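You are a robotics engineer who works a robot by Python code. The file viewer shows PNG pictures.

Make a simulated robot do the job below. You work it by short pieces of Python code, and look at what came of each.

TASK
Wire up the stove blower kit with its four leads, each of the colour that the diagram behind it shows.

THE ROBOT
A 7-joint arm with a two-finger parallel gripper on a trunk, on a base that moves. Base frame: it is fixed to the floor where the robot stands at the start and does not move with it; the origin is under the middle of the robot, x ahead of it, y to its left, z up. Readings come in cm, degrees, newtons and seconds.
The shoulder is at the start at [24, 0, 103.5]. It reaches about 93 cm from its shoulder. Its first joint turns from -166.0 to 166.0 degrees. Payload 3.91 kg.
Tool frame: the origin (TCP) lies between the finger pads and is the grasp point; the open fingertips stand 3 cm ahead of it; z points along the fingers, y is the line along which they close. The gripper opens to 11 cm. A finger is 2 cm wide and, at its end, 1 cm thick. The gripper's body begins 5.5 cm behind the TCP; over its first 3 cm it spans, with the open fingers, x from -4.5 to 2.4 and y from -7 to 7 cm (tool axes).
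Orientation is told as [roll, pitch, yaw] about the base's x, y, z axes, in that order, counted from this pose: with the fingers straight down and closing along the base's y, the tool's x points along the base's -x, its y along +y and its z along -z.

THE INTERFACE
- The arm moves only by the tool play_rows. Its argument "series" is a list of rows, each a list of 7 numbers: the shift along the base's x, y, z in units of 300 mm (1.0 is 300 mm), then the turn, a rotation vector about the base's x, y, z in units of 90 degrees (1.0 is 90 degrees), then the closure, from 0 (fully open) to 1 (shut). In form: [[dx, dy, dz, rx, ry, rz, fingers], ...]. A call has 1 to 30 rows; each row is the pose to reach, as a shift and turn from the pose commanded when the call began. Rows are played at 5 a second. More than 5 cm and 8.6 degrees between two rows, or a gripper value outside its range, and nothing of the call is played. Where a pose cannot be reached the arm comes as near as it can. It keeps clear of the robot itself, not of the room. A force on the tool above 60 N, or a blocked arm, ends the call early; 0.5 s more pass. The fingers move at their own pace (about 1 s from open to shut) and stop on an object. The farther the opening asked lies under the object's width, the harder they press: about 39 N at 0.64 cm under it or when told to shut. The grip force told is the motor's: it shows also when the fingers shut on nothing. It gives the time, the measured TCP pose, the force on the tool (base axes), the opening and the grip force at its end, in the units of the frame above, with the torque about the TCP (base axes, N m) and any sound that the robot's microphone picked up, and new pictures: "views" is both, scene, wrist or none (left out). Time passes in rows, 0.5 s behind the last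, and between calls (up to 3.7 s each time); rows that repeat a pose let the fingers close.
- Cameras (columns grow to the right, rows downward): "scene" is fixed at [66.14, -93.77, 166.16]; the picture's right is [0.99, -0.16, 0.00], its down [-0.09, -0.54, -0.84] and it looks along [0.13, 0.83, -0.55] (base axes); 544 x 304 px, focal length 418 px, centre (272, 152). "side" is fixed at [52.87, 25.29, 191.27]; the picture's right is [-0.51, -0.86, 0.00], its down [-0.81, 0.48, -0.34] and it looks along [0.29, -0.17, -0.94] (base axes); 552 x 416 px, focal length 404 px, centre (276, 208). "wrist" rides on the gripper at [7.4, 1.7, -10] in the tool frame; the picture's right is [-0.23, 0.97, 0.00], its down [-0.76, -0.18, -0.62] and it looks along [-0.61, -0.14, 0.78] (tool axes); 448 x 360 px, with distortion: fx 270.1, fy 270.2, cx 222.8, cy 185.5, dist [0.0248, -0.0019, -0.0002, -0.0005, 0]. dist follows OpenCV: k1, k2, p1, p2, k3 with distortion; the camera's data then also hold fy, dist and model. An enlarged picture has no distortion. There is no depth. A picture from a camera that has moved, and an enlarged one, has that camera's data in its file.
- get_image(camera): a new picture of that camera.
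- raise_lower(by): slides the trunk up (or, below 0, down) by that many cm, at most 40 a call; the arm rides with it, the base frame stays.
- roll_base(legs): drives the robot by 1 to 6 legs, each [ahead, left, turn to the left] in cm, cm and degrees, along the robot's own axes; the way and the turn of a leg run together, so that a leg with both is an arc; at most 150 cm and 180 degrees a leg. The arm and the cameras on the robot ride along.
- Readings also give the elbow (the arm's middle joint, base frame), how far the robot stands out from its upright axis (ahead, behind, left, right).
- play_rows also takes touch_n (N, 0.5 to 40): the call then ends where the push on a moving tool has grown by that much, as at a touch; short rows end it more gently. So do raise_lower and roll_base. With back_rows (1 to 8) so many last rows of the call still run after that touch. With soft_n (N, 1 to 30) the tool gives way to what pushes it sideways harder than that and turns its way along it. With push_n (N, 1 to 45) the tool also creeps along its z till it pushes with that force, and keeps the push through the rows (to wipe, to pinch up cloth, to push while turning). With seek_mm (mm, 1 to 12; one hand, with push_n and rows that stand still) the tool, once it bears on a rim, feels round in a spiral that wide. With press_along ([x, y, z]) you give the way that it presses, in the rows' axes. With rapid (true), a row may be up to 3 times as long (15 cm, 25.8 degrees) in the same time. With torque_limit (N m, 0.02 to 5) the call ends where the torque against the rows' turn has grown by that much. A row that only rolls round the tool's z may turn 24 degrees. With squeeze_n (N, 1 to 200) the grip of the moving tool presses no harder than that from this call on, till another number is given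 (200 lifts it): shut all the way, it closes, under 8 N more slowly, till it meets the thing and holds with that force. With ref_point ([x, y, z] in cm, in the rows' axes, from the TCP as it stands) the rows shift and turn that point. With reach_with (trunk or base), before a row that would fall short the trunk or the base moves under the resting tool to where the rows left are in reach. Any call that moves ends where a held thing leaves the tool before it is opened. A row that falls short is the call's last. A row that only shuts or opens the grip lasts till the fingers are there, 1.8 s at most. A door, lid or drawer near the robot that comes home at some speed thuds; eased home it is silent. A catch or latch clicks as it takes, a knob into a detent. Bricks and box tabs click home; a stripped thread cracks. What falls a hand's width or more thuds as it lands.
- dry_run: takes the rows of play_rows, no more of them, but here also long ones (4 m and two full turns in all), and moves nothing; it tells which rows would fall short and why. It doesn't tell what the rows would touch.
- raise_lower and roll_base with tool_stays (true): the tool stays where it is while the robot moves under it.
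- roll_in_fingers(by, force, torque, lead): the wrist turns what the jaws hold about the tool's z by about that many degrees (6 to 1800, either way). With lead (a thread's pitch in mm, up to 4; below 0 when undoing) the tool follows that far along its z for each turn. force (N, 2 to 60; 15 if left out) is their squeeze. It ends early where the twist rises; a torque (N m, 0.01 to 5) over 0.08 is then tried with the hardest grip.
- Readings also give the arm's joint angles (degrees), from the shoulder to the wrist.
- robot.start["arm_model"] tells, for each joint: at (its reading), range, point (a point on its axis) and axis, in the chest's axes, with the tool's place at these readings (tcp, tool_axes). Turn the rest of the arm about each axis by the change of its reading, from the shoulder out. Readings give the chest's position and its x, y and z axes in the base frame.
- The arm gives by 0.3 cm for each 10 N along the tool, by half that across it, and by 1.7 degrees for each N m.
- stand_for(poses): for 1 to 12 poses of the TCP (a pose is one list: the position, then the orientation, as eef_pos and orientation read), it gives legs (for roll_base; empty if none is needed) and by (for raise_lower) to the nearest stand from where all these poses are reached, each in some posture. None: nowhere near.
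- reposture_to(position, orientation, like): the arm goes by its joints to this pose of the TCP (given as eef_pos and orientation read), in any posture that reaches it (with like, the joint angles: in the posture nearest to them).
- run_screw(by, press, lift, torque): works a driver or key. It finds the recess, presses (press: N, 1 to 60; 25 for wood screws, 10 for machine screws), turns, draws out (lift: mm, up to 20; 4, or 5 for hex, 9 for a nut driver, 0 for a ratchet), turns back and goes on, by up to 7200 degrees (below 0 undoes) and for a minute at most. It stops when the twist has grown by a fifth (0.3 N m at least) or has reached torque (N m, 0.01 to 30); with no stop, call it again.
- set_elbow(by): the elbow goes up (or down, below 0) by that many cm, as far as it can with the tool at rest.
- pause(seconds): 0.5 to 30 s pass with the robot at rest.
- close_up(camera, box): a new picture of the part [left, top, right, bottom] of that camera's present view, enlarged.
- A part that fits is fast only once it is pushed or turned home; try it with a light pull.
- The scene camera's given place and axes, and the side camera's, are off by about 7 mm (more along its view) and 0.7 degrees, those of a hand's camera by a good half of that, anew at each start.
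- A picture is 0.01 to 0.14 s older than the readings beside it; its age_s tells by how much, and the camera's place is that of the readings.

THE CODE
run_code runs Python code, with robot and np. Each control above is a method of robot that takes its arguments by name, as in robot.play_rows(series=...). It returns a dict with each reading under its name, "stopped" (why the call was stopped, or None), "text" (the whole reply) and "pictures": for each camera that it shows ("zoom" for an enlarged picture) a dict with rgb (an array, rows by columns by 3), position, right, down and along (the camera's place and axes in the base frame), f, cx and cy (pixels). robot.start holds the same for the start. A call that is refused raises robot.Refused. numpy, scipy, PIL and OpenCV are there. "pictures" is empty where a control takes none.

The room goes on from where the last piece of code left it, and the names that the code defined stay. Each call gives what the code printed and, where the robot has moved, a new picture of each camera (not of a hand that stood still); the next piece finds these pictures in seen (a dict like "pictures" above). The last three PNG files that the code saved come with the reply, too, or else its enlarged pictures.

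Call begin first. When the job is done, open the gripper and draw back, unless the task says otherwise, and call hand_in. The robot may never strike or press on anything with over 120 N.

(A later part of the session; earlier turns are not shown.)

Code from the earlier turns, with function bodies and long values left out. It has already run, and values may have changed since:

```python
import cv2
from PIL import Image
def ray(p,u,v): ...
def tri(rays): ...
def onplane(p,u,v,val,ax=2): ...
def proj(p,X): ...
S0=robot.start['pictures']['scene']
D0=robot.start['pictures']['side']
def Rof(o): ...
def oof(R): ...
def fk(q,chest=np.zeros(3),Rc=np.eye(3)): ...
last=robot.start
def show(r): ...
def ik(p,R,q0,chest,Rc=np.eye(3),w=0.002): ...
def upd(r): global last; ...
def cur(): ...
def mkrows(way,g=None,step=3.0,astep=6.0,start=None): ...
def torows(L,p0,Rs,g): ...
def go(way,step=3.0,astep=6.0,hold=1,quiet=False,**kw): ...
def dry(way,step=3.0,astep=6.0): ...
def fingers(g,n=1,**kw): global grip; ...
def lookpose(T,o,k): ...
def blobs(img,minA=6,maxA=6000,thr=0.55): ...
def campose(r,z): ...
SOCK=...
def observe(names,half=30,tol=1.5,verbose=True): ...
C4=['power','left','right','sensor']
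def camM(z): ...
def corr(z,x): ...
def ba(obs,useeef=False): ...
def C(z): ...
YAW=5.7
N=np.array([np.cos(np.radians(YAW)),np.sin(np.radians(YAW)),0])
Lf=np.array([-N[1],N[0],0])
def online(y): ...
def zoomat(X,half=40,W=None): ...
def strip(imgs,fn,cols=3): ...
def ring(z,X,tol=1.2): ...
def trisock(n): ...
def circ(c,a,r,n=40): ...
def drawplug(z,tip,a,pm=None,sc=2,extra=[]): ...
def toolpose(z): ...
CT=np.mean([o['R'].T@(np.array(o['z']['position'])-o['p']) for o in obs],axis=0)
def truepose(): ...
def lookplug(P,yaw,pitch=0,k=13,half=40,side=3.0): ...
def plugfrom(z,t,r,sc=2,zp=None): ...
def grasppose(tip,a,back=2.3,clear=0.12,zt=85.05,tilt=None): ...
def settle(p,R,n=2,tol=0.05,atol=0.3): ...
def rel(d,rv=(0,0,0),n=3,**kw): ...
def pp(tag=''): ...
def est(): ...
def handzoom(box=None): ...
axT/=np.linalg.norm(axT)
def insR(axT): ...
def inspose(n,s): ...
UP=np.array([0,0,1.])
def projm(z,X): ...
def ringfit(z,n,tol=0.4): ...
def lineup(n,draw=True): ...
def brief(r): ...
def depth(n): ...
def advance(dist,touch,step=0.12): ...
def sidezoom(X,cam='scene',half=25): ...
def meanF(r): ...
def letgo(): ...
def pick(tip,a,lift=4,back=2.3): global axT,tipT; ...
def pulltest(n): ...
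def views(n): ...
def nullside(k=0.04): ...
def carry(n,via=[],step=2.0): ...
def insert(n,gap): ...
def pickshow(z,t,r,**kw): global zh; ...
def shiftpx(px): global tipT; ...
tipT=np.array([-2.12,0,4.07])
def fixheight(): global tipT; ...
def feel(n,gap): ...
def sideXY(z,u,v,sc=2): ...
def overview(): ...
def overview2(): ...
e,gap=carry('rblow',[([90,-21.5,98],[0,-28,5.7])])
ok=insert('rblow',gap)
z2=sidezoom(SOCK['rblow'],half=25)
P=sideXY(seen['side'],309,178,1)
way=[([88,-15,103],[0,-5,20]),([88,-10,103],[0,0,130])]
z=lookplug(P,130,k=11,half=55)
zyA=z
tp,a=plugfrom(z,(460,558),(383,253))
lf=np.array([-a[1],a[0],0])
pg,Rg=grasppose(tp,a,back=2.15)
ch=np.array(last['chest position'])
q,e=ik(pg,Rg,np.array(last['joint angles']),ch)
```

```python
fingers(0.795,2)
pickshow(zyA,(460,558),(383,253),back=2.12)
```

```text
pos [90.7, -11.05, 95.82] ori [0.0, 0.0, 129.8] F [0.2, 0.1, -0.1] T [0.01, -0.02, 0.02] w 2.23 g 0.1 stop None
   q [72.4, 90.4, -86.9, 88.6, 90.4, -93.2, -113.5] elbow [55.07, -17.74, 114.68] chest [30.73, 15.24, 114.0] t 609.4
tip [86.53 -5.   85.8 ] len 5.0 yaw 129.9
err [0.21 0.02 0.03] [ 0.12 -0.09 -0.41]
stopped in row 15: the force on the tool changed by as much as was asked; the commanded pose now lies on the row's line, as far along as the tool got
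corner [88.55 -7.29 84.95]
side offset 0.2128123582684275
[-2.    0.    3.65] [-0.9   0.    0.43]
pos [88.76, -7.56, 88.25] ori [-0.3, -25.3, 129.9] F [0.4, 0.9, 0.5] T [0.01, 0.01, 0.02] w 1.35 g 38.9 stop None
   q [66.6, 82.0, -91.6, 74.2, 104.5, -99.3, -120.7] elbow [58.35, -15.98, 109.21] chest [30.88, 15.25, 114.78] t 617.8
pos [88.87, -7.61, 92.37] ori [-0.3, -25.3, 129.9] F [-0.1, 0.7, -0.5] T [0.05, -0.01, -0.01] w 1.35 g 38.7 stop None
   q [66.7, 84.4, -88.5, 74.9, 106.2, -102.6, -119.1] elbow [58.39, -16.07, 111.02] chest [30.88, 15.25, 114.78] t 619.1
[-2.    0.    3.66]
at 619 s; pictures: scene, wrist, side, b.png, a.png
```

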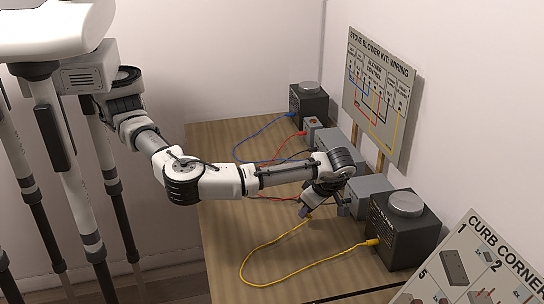

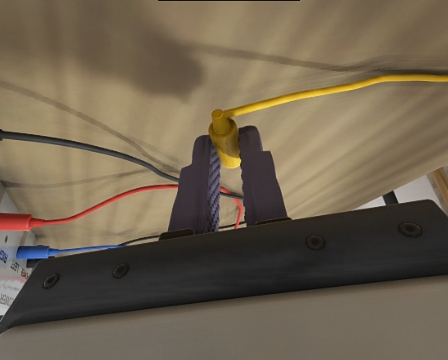

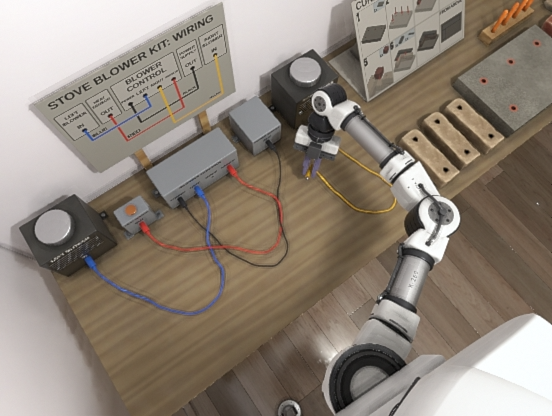

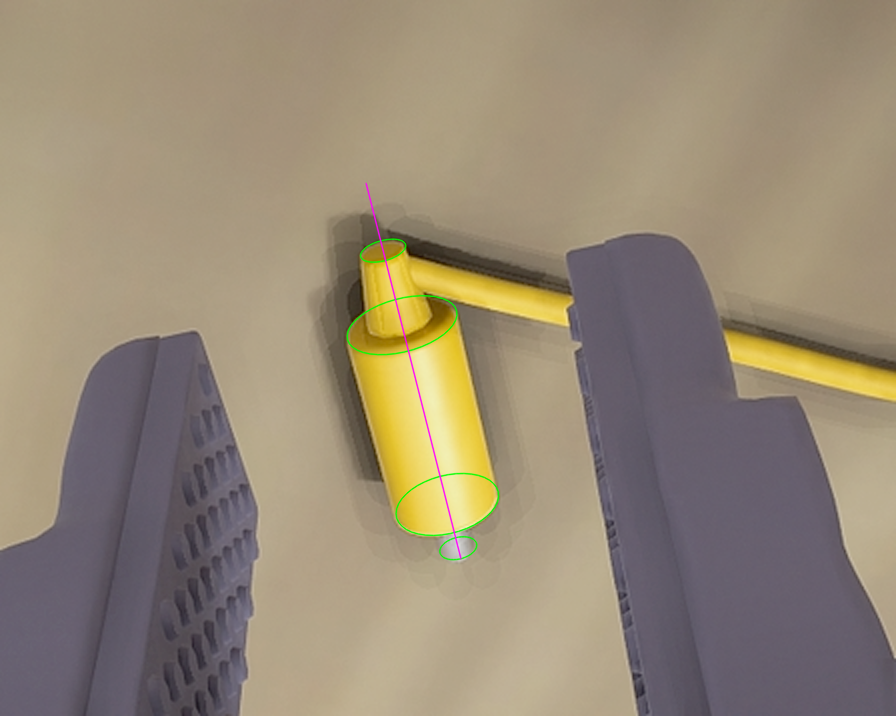

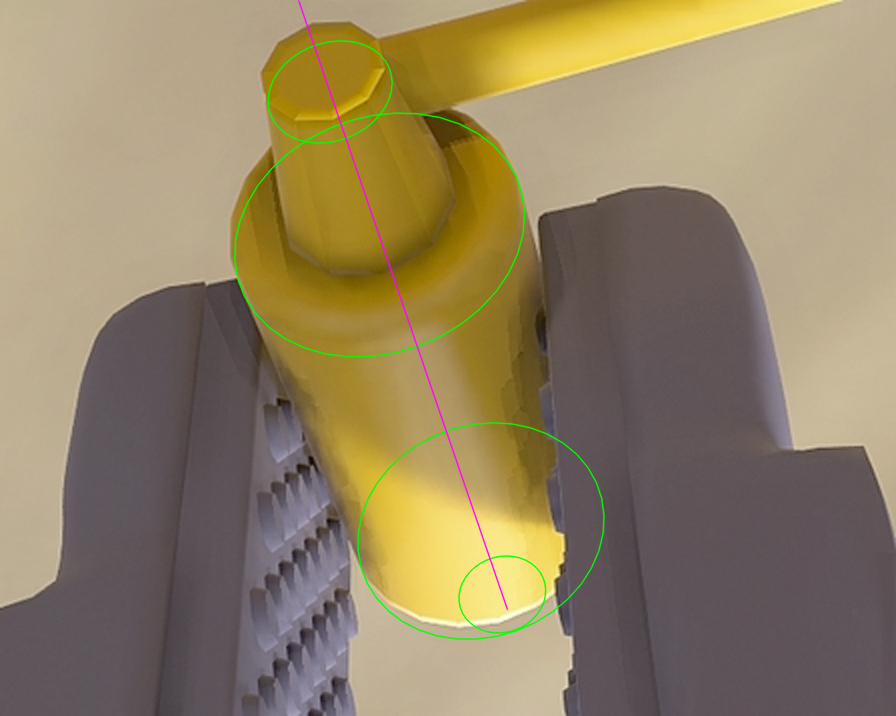

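```python
shiftpx(-12)
e,gap=carry('right',[([87,-6,96],[0,-25,100]),([87,2,98],[0,-25,30]),([89,15,97.5],[0,-25,5.7])])
z2=handzoom();p2,R2=toolpose(z2);Image.fromarray(drawplug(z2,p2+R2@tipT,R2@axT)).save('b.png')
```

```text
[-1.94  0.    3.69]
pos [96.07, 15.92, 91.3] ori [0.0, -25.2, 5.9] F [1.2, -0.3, -0.6] T [0.0, 0.01, -0.02] w 1.35 g 38.7 stop None
   q [55.1, 92.1, -98.5, 110.4, 68.2, -65.8, 55.5] elbow [64.29, -12.0, 115.53] chest [30.84, 15.36, 114.66] t 634.5
by map: gap 2.16 left 0.05 up 0.13 | by eye: left -0.00 up 0.03 score 23.5 axis [-0.  0. -0.]
by map: gap 1.37 left 0.05 up 0.04 | by eye: left -0.05 up 0.11 score 27.7 axis [-0.  0. -0.]
by map: gap 1.45 left 0.07 up -0.02 | by eye: left -0.06 up -0.03 score 29.2 axis [-0.  0. -0.]
at 636 s; pictures: scene, wrist, side, a.png, b.png
```

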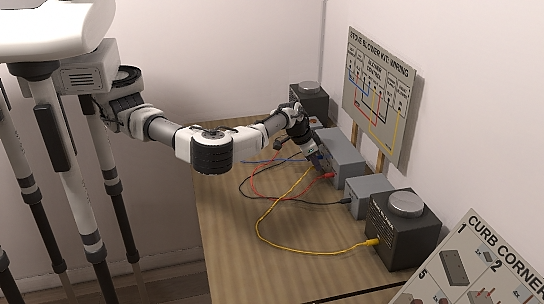

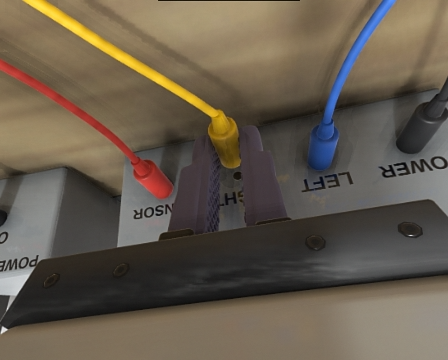

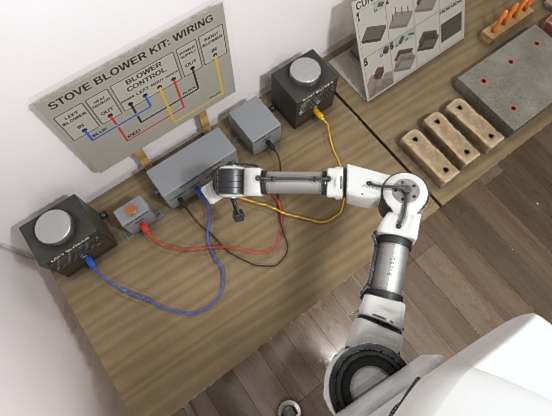

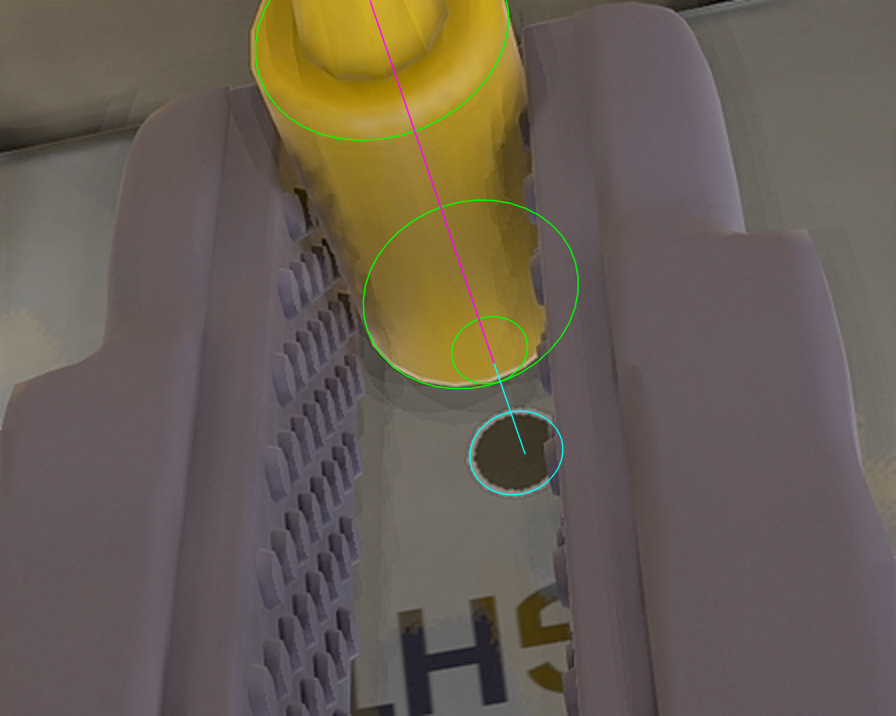

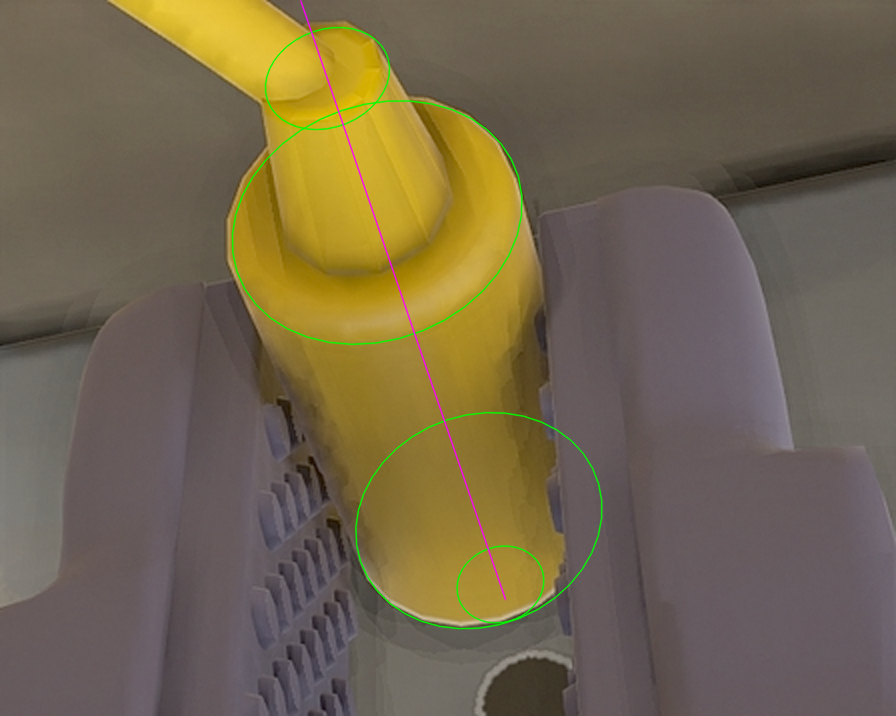

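```python
rel(-Lf*0.05+UP*0.04)
ok=insert('right',gap)
if ok: print(pulltest('right'))
views('right')
```

```text
['eef_pos: [98.12, 16.22, 91.56]', 'orientation: [0.0, -25.2, 5.9]', 'contact_force: [-0.6, -0.4, 2.4]', 'ft_torque: [0.01, 0.0, 0.01]', 'grip_width: 1.35', "stopped in row 14: the force on the tool changed by as much as was asked; the commanded pose now lies on the row's line, as far along as the tool got"]
depth 0.07 left -0.06 up 0.05
side [ 0.02 -0.23  1.82] -> [0.03 0.17 0.33]
['eef_pos: [98.5, 16.23, 91.51]', 'orientation: [0.0, -25.0, 5.8]', 'contact_force: [0.7, -0.1, 1.0]', 'ft_torque: [-0.05, -0.04, 0.04]', 'grip_width: 1.35', "stopped in row 8: the force on the tool changed by as much as was asked; the commanded pose now lies on the row's line, as far along as the tool got"]
depth 0.37 left -0.08 up -0.01
side [ 0.01 -0.12  0.02] -> [1.59 0.04 0.36]
['eef_pos: [99.15, 16.38, 91.47]', 'orientation: [0.0, -24.8, 5.7]', 'contact_force: [-9.6, -2.2, 1.0]', 'ft_torque: [-0.08, 0.26, -0.05]', 'grip_width: 1.35', 'heard: snap']
depth 1.00 left -0.00 up 0.01
F -10.1
F -3.2 depth 0.97 left 0.01 up 0.04
F -2.7 depth 0.97 left 0.01 up 0.04
F 0.1 depth 1.01 left 0.03 up -0.06
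F 2.8 depth 0.89 left -0.00 up 0.01
True
at 653 s; pictures: scene, wrist, side, a.png
```

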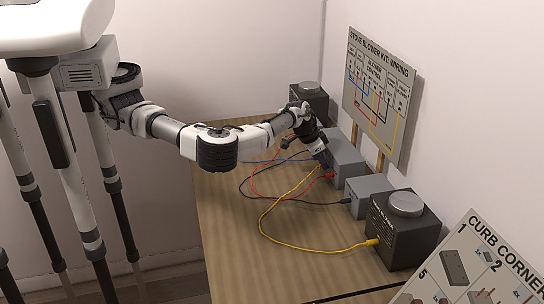

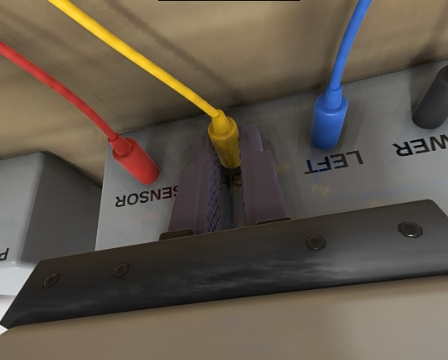

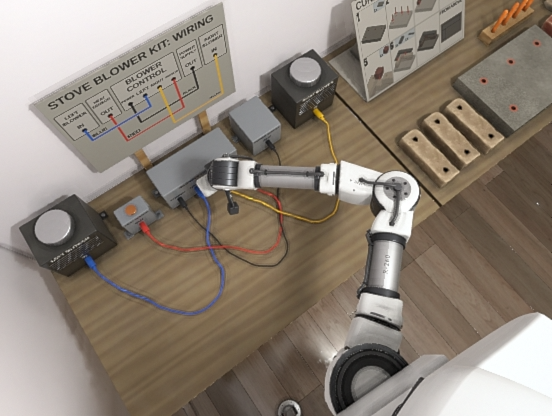

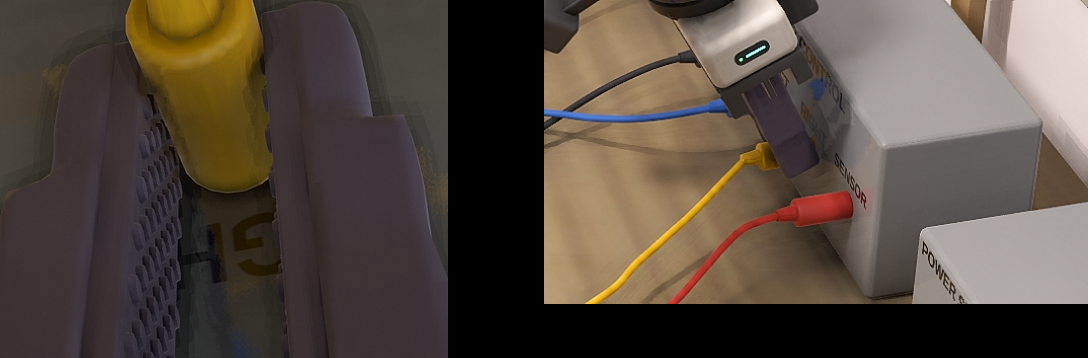

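```python
letgo()
go([([84,17,108],[0,-10,5.7])])
fingers(0.0,2)
ims=[];tops=[]
for n in ['lblow','heat','power','left','right','sensor','supply','rblow']:
    ims.append(sidezoom(SOCK[n]-N*1.0,half=13)['rgb'])
strip(ims,'a.png',cols=3)
# views from above with the hand camera, fingers kept 10 cm or more over the boxes
for grp,T in [(['lblow','heat'],None),(['power','left','right','sensor'],None),(['supply','rblow'],None)]:
    for n in grp:
        if n in ('left','sensor'):
            pass
        else:
            c=SOCK[n]+(SOCK['left']-SOCK['power'])*(0.5 if n in('power','right') else 0)
            R=Rof([0,12,YAW]);cam=c-N*9+UP*33;p=cam-R@CT
            if n=='lblow': p=p-Lf*4
            r=go([(p,R)],hold=2,quiet=True)
            print(n,np.round(p),r['eef_pos'],r['orientation'],r['stopped'])
        z=zoomat(SOCK[n]-N*1.5,30)
        tops.append(drawplug(z,None,None,sc=1,extra=[circ(SOCK[n],N,0.75)]))
strip(tops,'b.png',cols=4)
```

```text
F [-7.7  -2.05  0.37]
F [-2.74 -0.5   0.24]
pos [99.14, 16.3, 91.47] ori [-0.1, -25.4, 5.7] F [-0.7, 0.2, 0.0] T [0.02, 0.02, -0.03] w 3.04 g 0.1 stop None
   q [51.8, 89.9, -98.1, 104.0, 67.8, -65.6, 52.6] elbow [65.84, -10.82, 115.15] chest [30.95, 15.25, 115.57] t 655.4
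pos [94.19, 15.57, 98.46] ori [-0.1, -25.5, 5.7] F [0.1, 1.0, 0.6] T [-0.01, 0.0, -0.02] w 3.06 g 0.0 stop None
   q [58.2, 95.1, -91.8, 114.9, 73.1, -70.8, 55.2] elbow [62.75, -13.04, 119.13] chest [30.8, 15.23, 116.05] t 657.4
pos [83.99, 17.22, 108.34] ori [0.2, -9.7, 5.6] F [-0.2, -0.5, -0.8] T [0.0, 0.01, 0.04] w 3.06 g 0.0 stop None
   q [60.9, 103.6, -77.7, 120.7, 100.0, -87.6, 56.3] elbow [60.61, -13.25, 125.36] chest [30.83, 15.22, 116.08] t 659.0
pos [83.97, 17.21, 108.36] ori [0.3, -9.6, 5.6] F [0.2, 0.8, -0.2] T [0.01, 0.01, -0.01] w 11.0 g 0.0 stop None
   q [61.0, 103.6, -77.6, 120.7, 100.1, -87.7, 56.3] elbow [60.61, -13.25, 125.36] chest [30.81, 15.23, 116.09] t 660.3
lblow [ 94.  49. 111.] [94.05, 48.83, 110.12] [-0.3, 11.8, 5.5] None
heat [ 95.  37. 111.] [95.54, 36.93, 110.78] [-0.1, 12.1, 6.0] None
power [ 97.  22. 111.] [97.16, 22.38, 111.02] [0.3, 11.8, 5.7] None
right [ 98.  12. 111.] [97.61, 11.75, 110.54] [-0.1, 12.0, 5.7] None
supply [ 99.  -4. 111.] [99.36, -4.33, 110.77] [0.1, 12.0, 5.7] None
rblow [101. -22. 111.] [100.33, -15.8, 110.64] [0.2, 12.0, 5.7] None
at 671 s; pictures: scene, wrist, side, a.png, b.png
```

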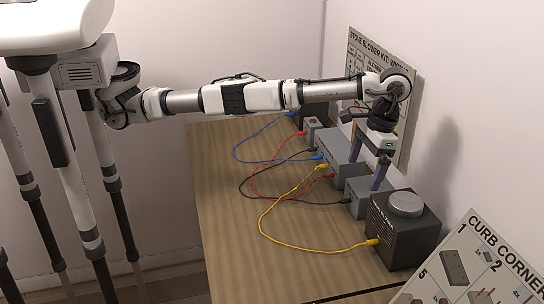

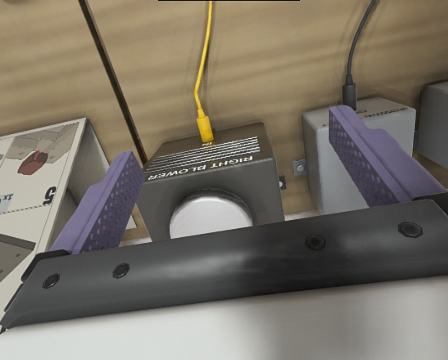

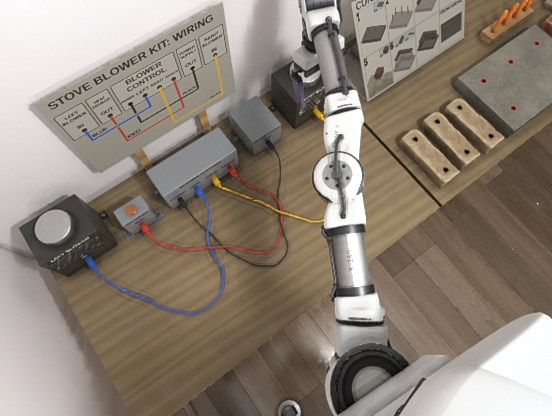

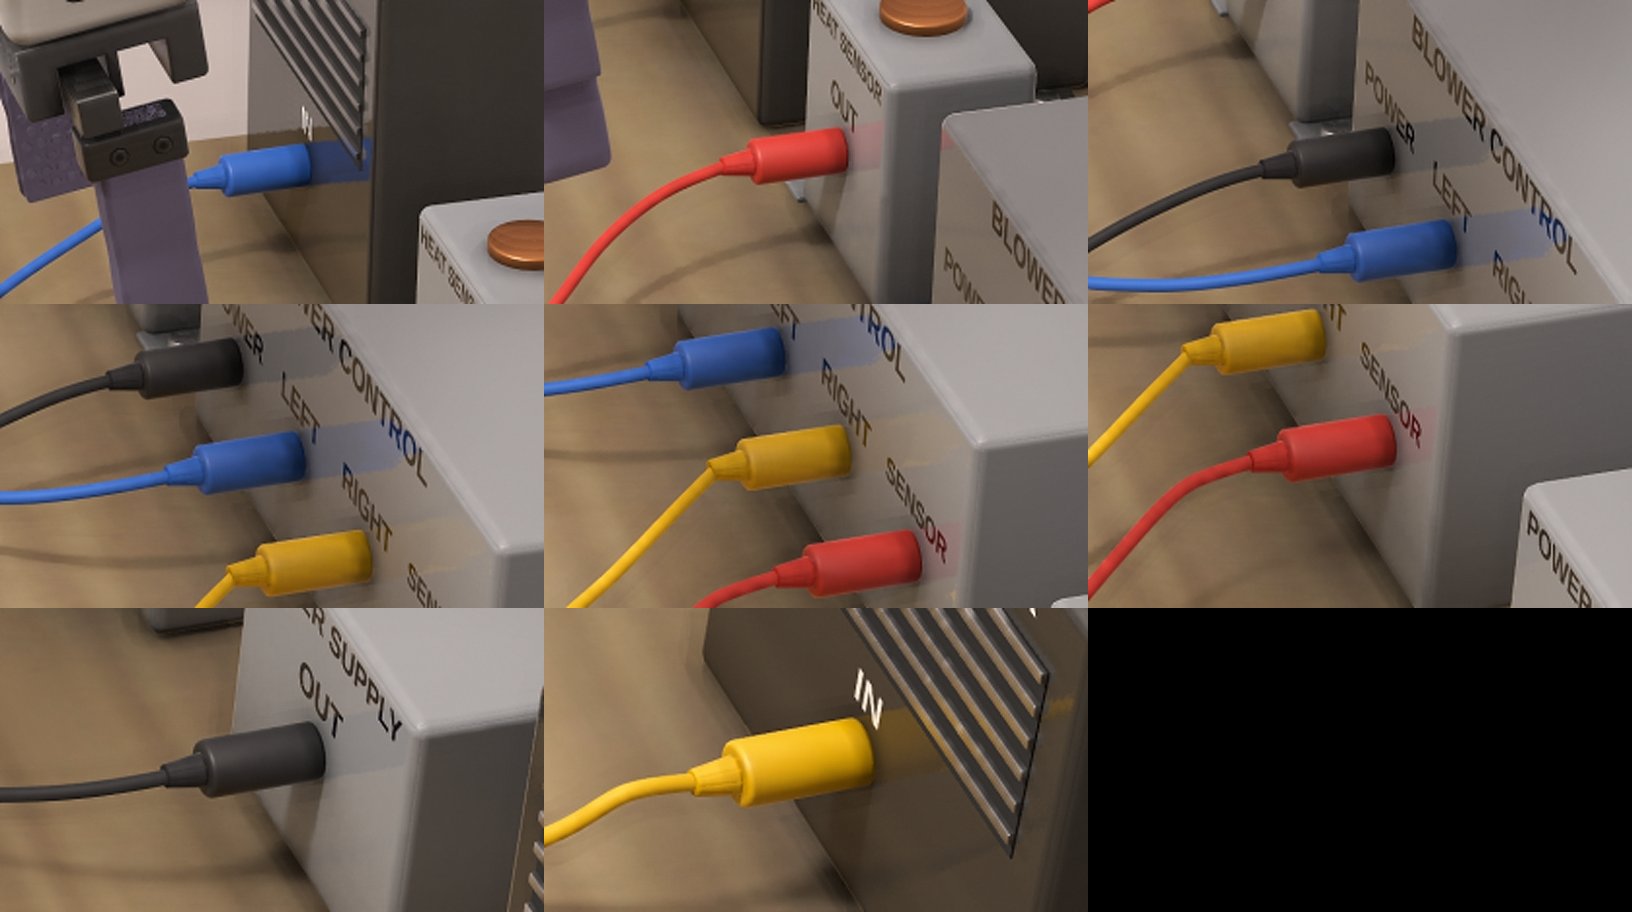

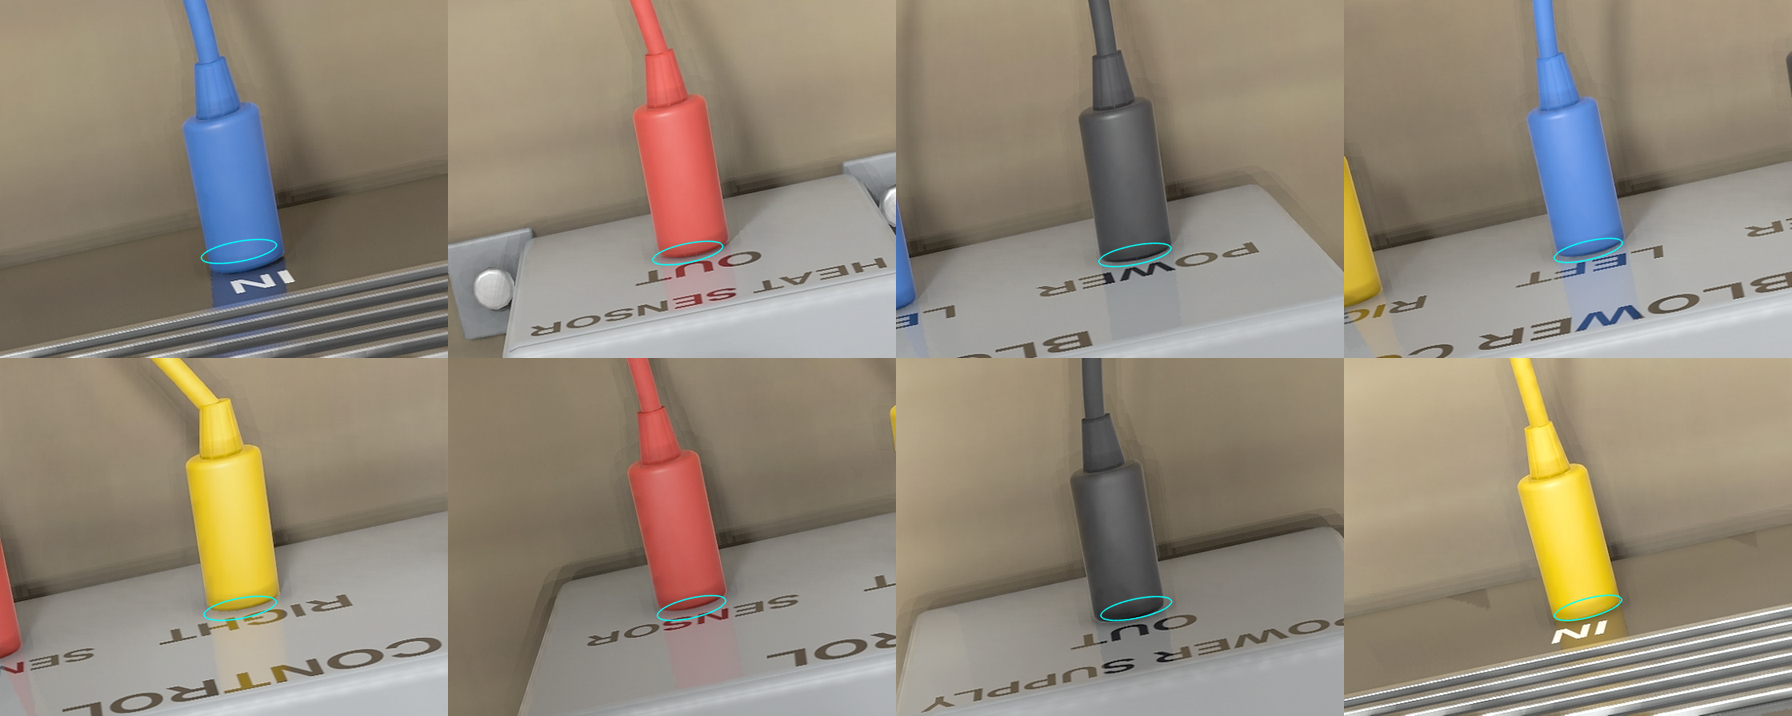

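```python
go([([86,-6,112],[0,0,5.7]),([80,14,110],[0,-8,5.7])])
z=zoomat((SOCK['left']+SOCK['right'])/2-N*1.5,72)
Image.fromarray(drawplug(z,None,None,sc=2,extra=[circ(SOCK[n],N,0.75) for n in C4]+[circ(SOCK[n]-N*2.95,N,0.75) for n in C4])).save('a.png')
go([([66,-8,118],[0,-15,5.7])],hold=3)
upd(robot.pause(seconds=5));print(last['text'])
Dn=robot.get_image(camera='side')['pictures']['side']['rgb'];Sn=robot.get_image(camera='scene')['pictures']['scene']['rgb']
def blend(a,b): return np.clip(np.abs(a.astype(int)-b.astype(int))*3,0,255).astype(np.uint8)
strip([Dn,blend(Dn,D0['rgb']),Sn,blend(Sn,S0['rgb'])],'b.png',cols=2)
z=robot.close_up(camera='side',box=[10,0,400,330])['pictures']['zoom']
Image.fromarray(cv2.resize(z['rgb'],None,fx=2,fy=2,interpolation=cv2.INTER_CUBIC)).save('c.png')
```

```text
pos [80.03, 14.05, 110.3] ori [-0.2, -7.7, 5.4] F [-0.1, 0.2, -0.9] T [-0.01, -0.01, 0.01] w 11.0 g 0.1 stop None
   q [69.7, 108.4, -74.7, 125.4, 107.5, -86.8, 53.2] elbow [55.78, -15.2, 128.13] chest [30.72, 15.13, 116.1] t 674.8
pos [66.18, -7.96, 117.63] ori [-0.1, -15.2, 6.1] F [-0.2, -0.4, 0.6] T [0.0, -0.01, 0.0] w 11.0 g 0.1 stop None
   q [113.1, 96.7, -54.8, 128.3, 114.3, -97.8, 16.0] elbow [29.75, -18.52, 122.25] chest [30.8, 15.3, 116.15] t 677.6
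clock: 682.6
eef_pos: [66.16, -7.95, 117.65]
orientation: [-0.1, -15.2, 6.1]
contact_force: [0.2, 0.5, -0.2]
mean force: [-0.06, 0.01, -0.12]
ft_torque: [-0.01, -0.01, 0.02]
grip_width: 11.0
grasp_force: 0.1
joint angles: [113.1, 96.7, -54.8, 128.3, 114.3, -97.8, 16.0]
elbow: [29.75, -18.52, 122.25]
trunk travel left (down, up): [-67.5, 0.7]
robot x, y, heading: [16.89, 15.5, 0.4]
stands out: [52.2, 34.0, 34.0, 41.0]
chest position: [30.79, 15.3, 116.15]
chest axes: [[1.0, 0.003, 0.0], [-0.003, 1.0, 0.0], [0.0, 0.0, 1.0]]
at 683 s; pictures: scene, wrist, side, a.png, b.png, c.png
```

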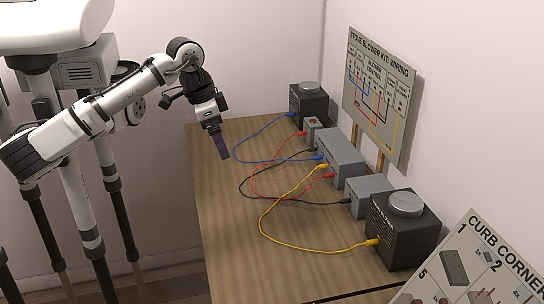

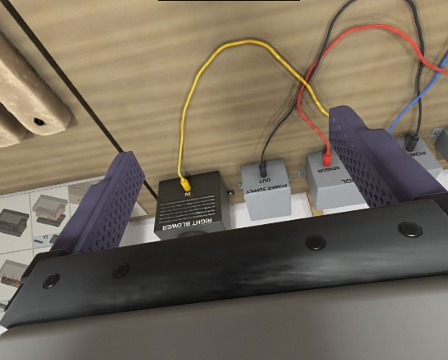

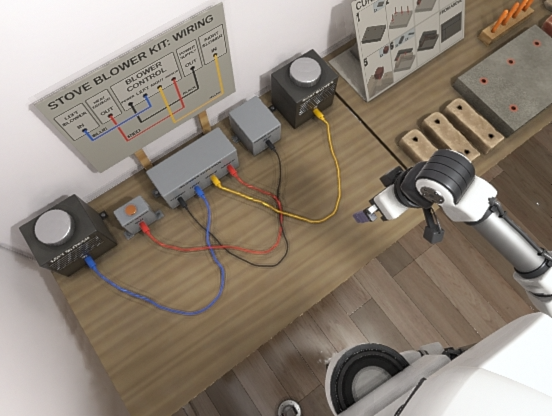

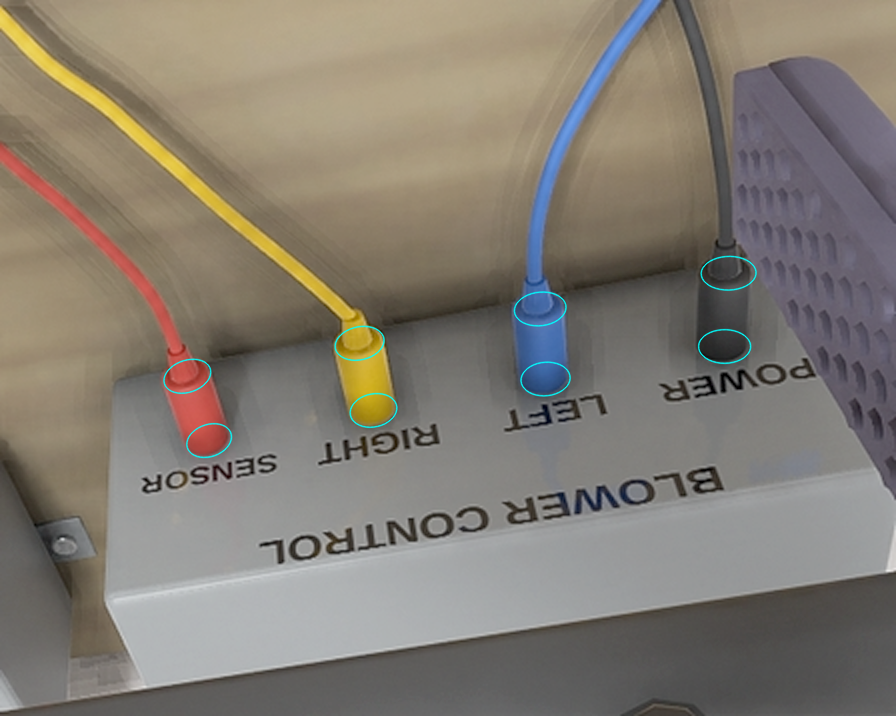

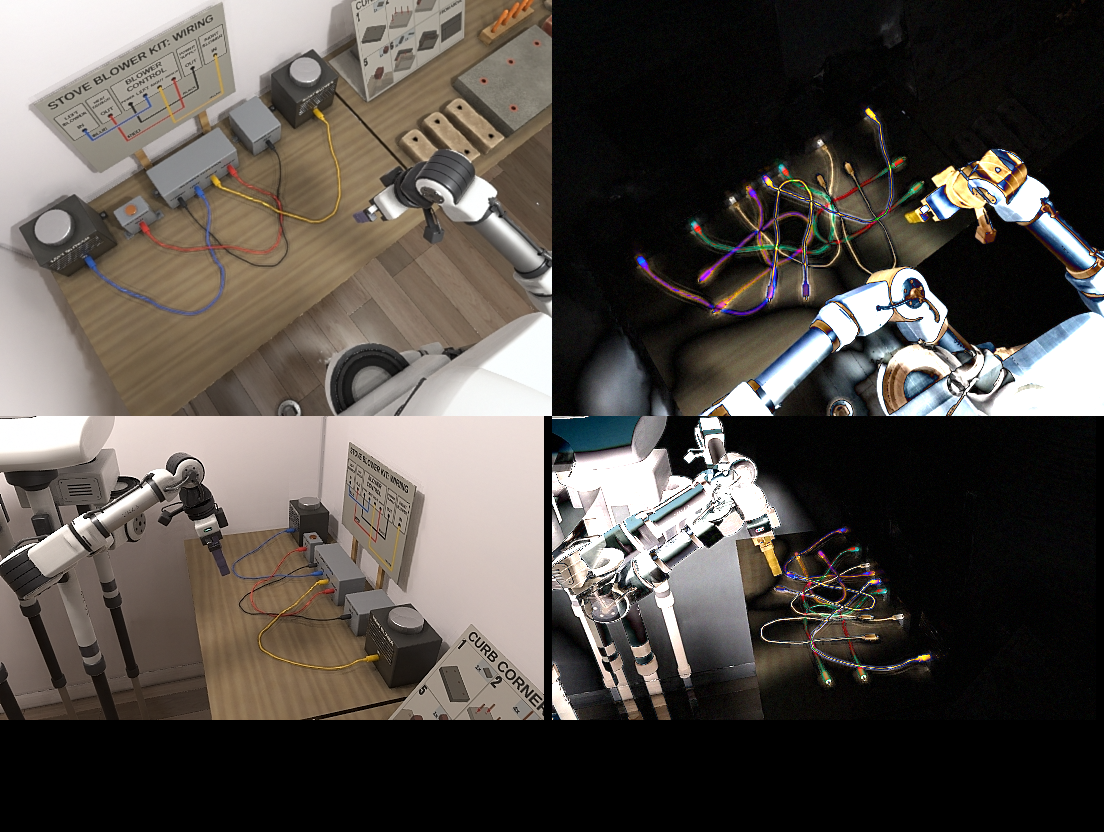

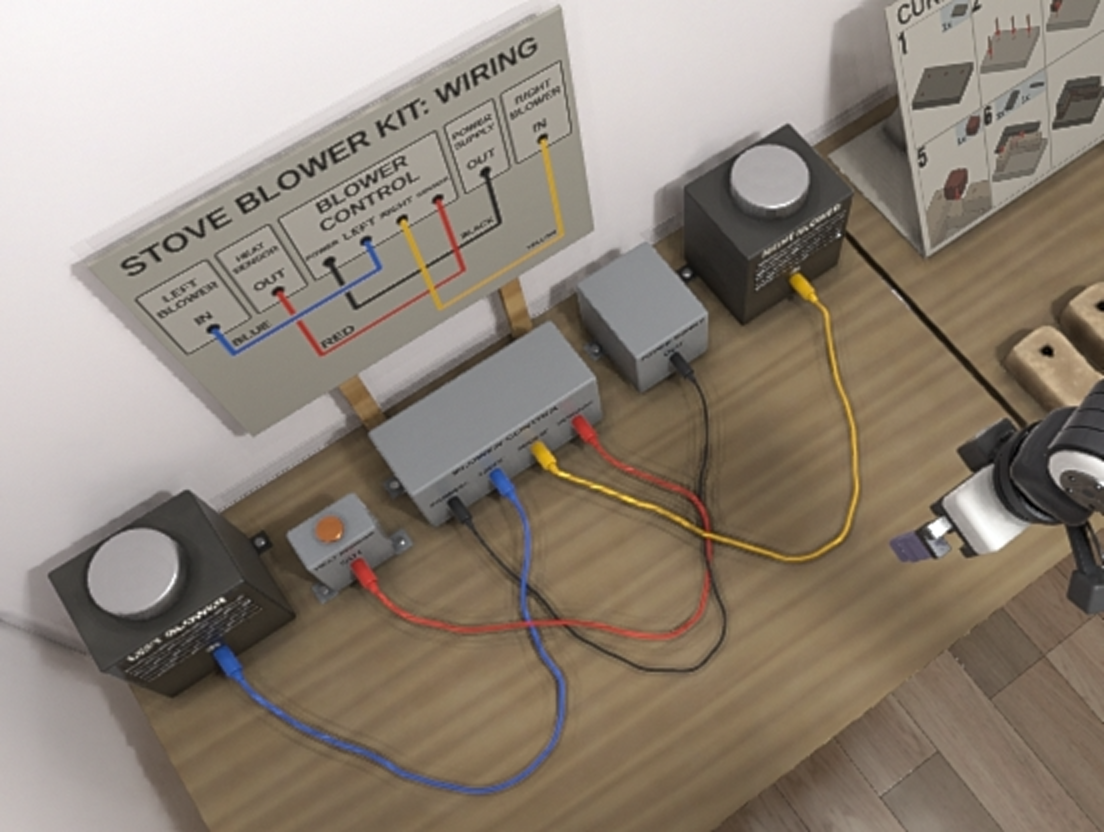

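Request:
hand_in()

```text
Handed in.
```

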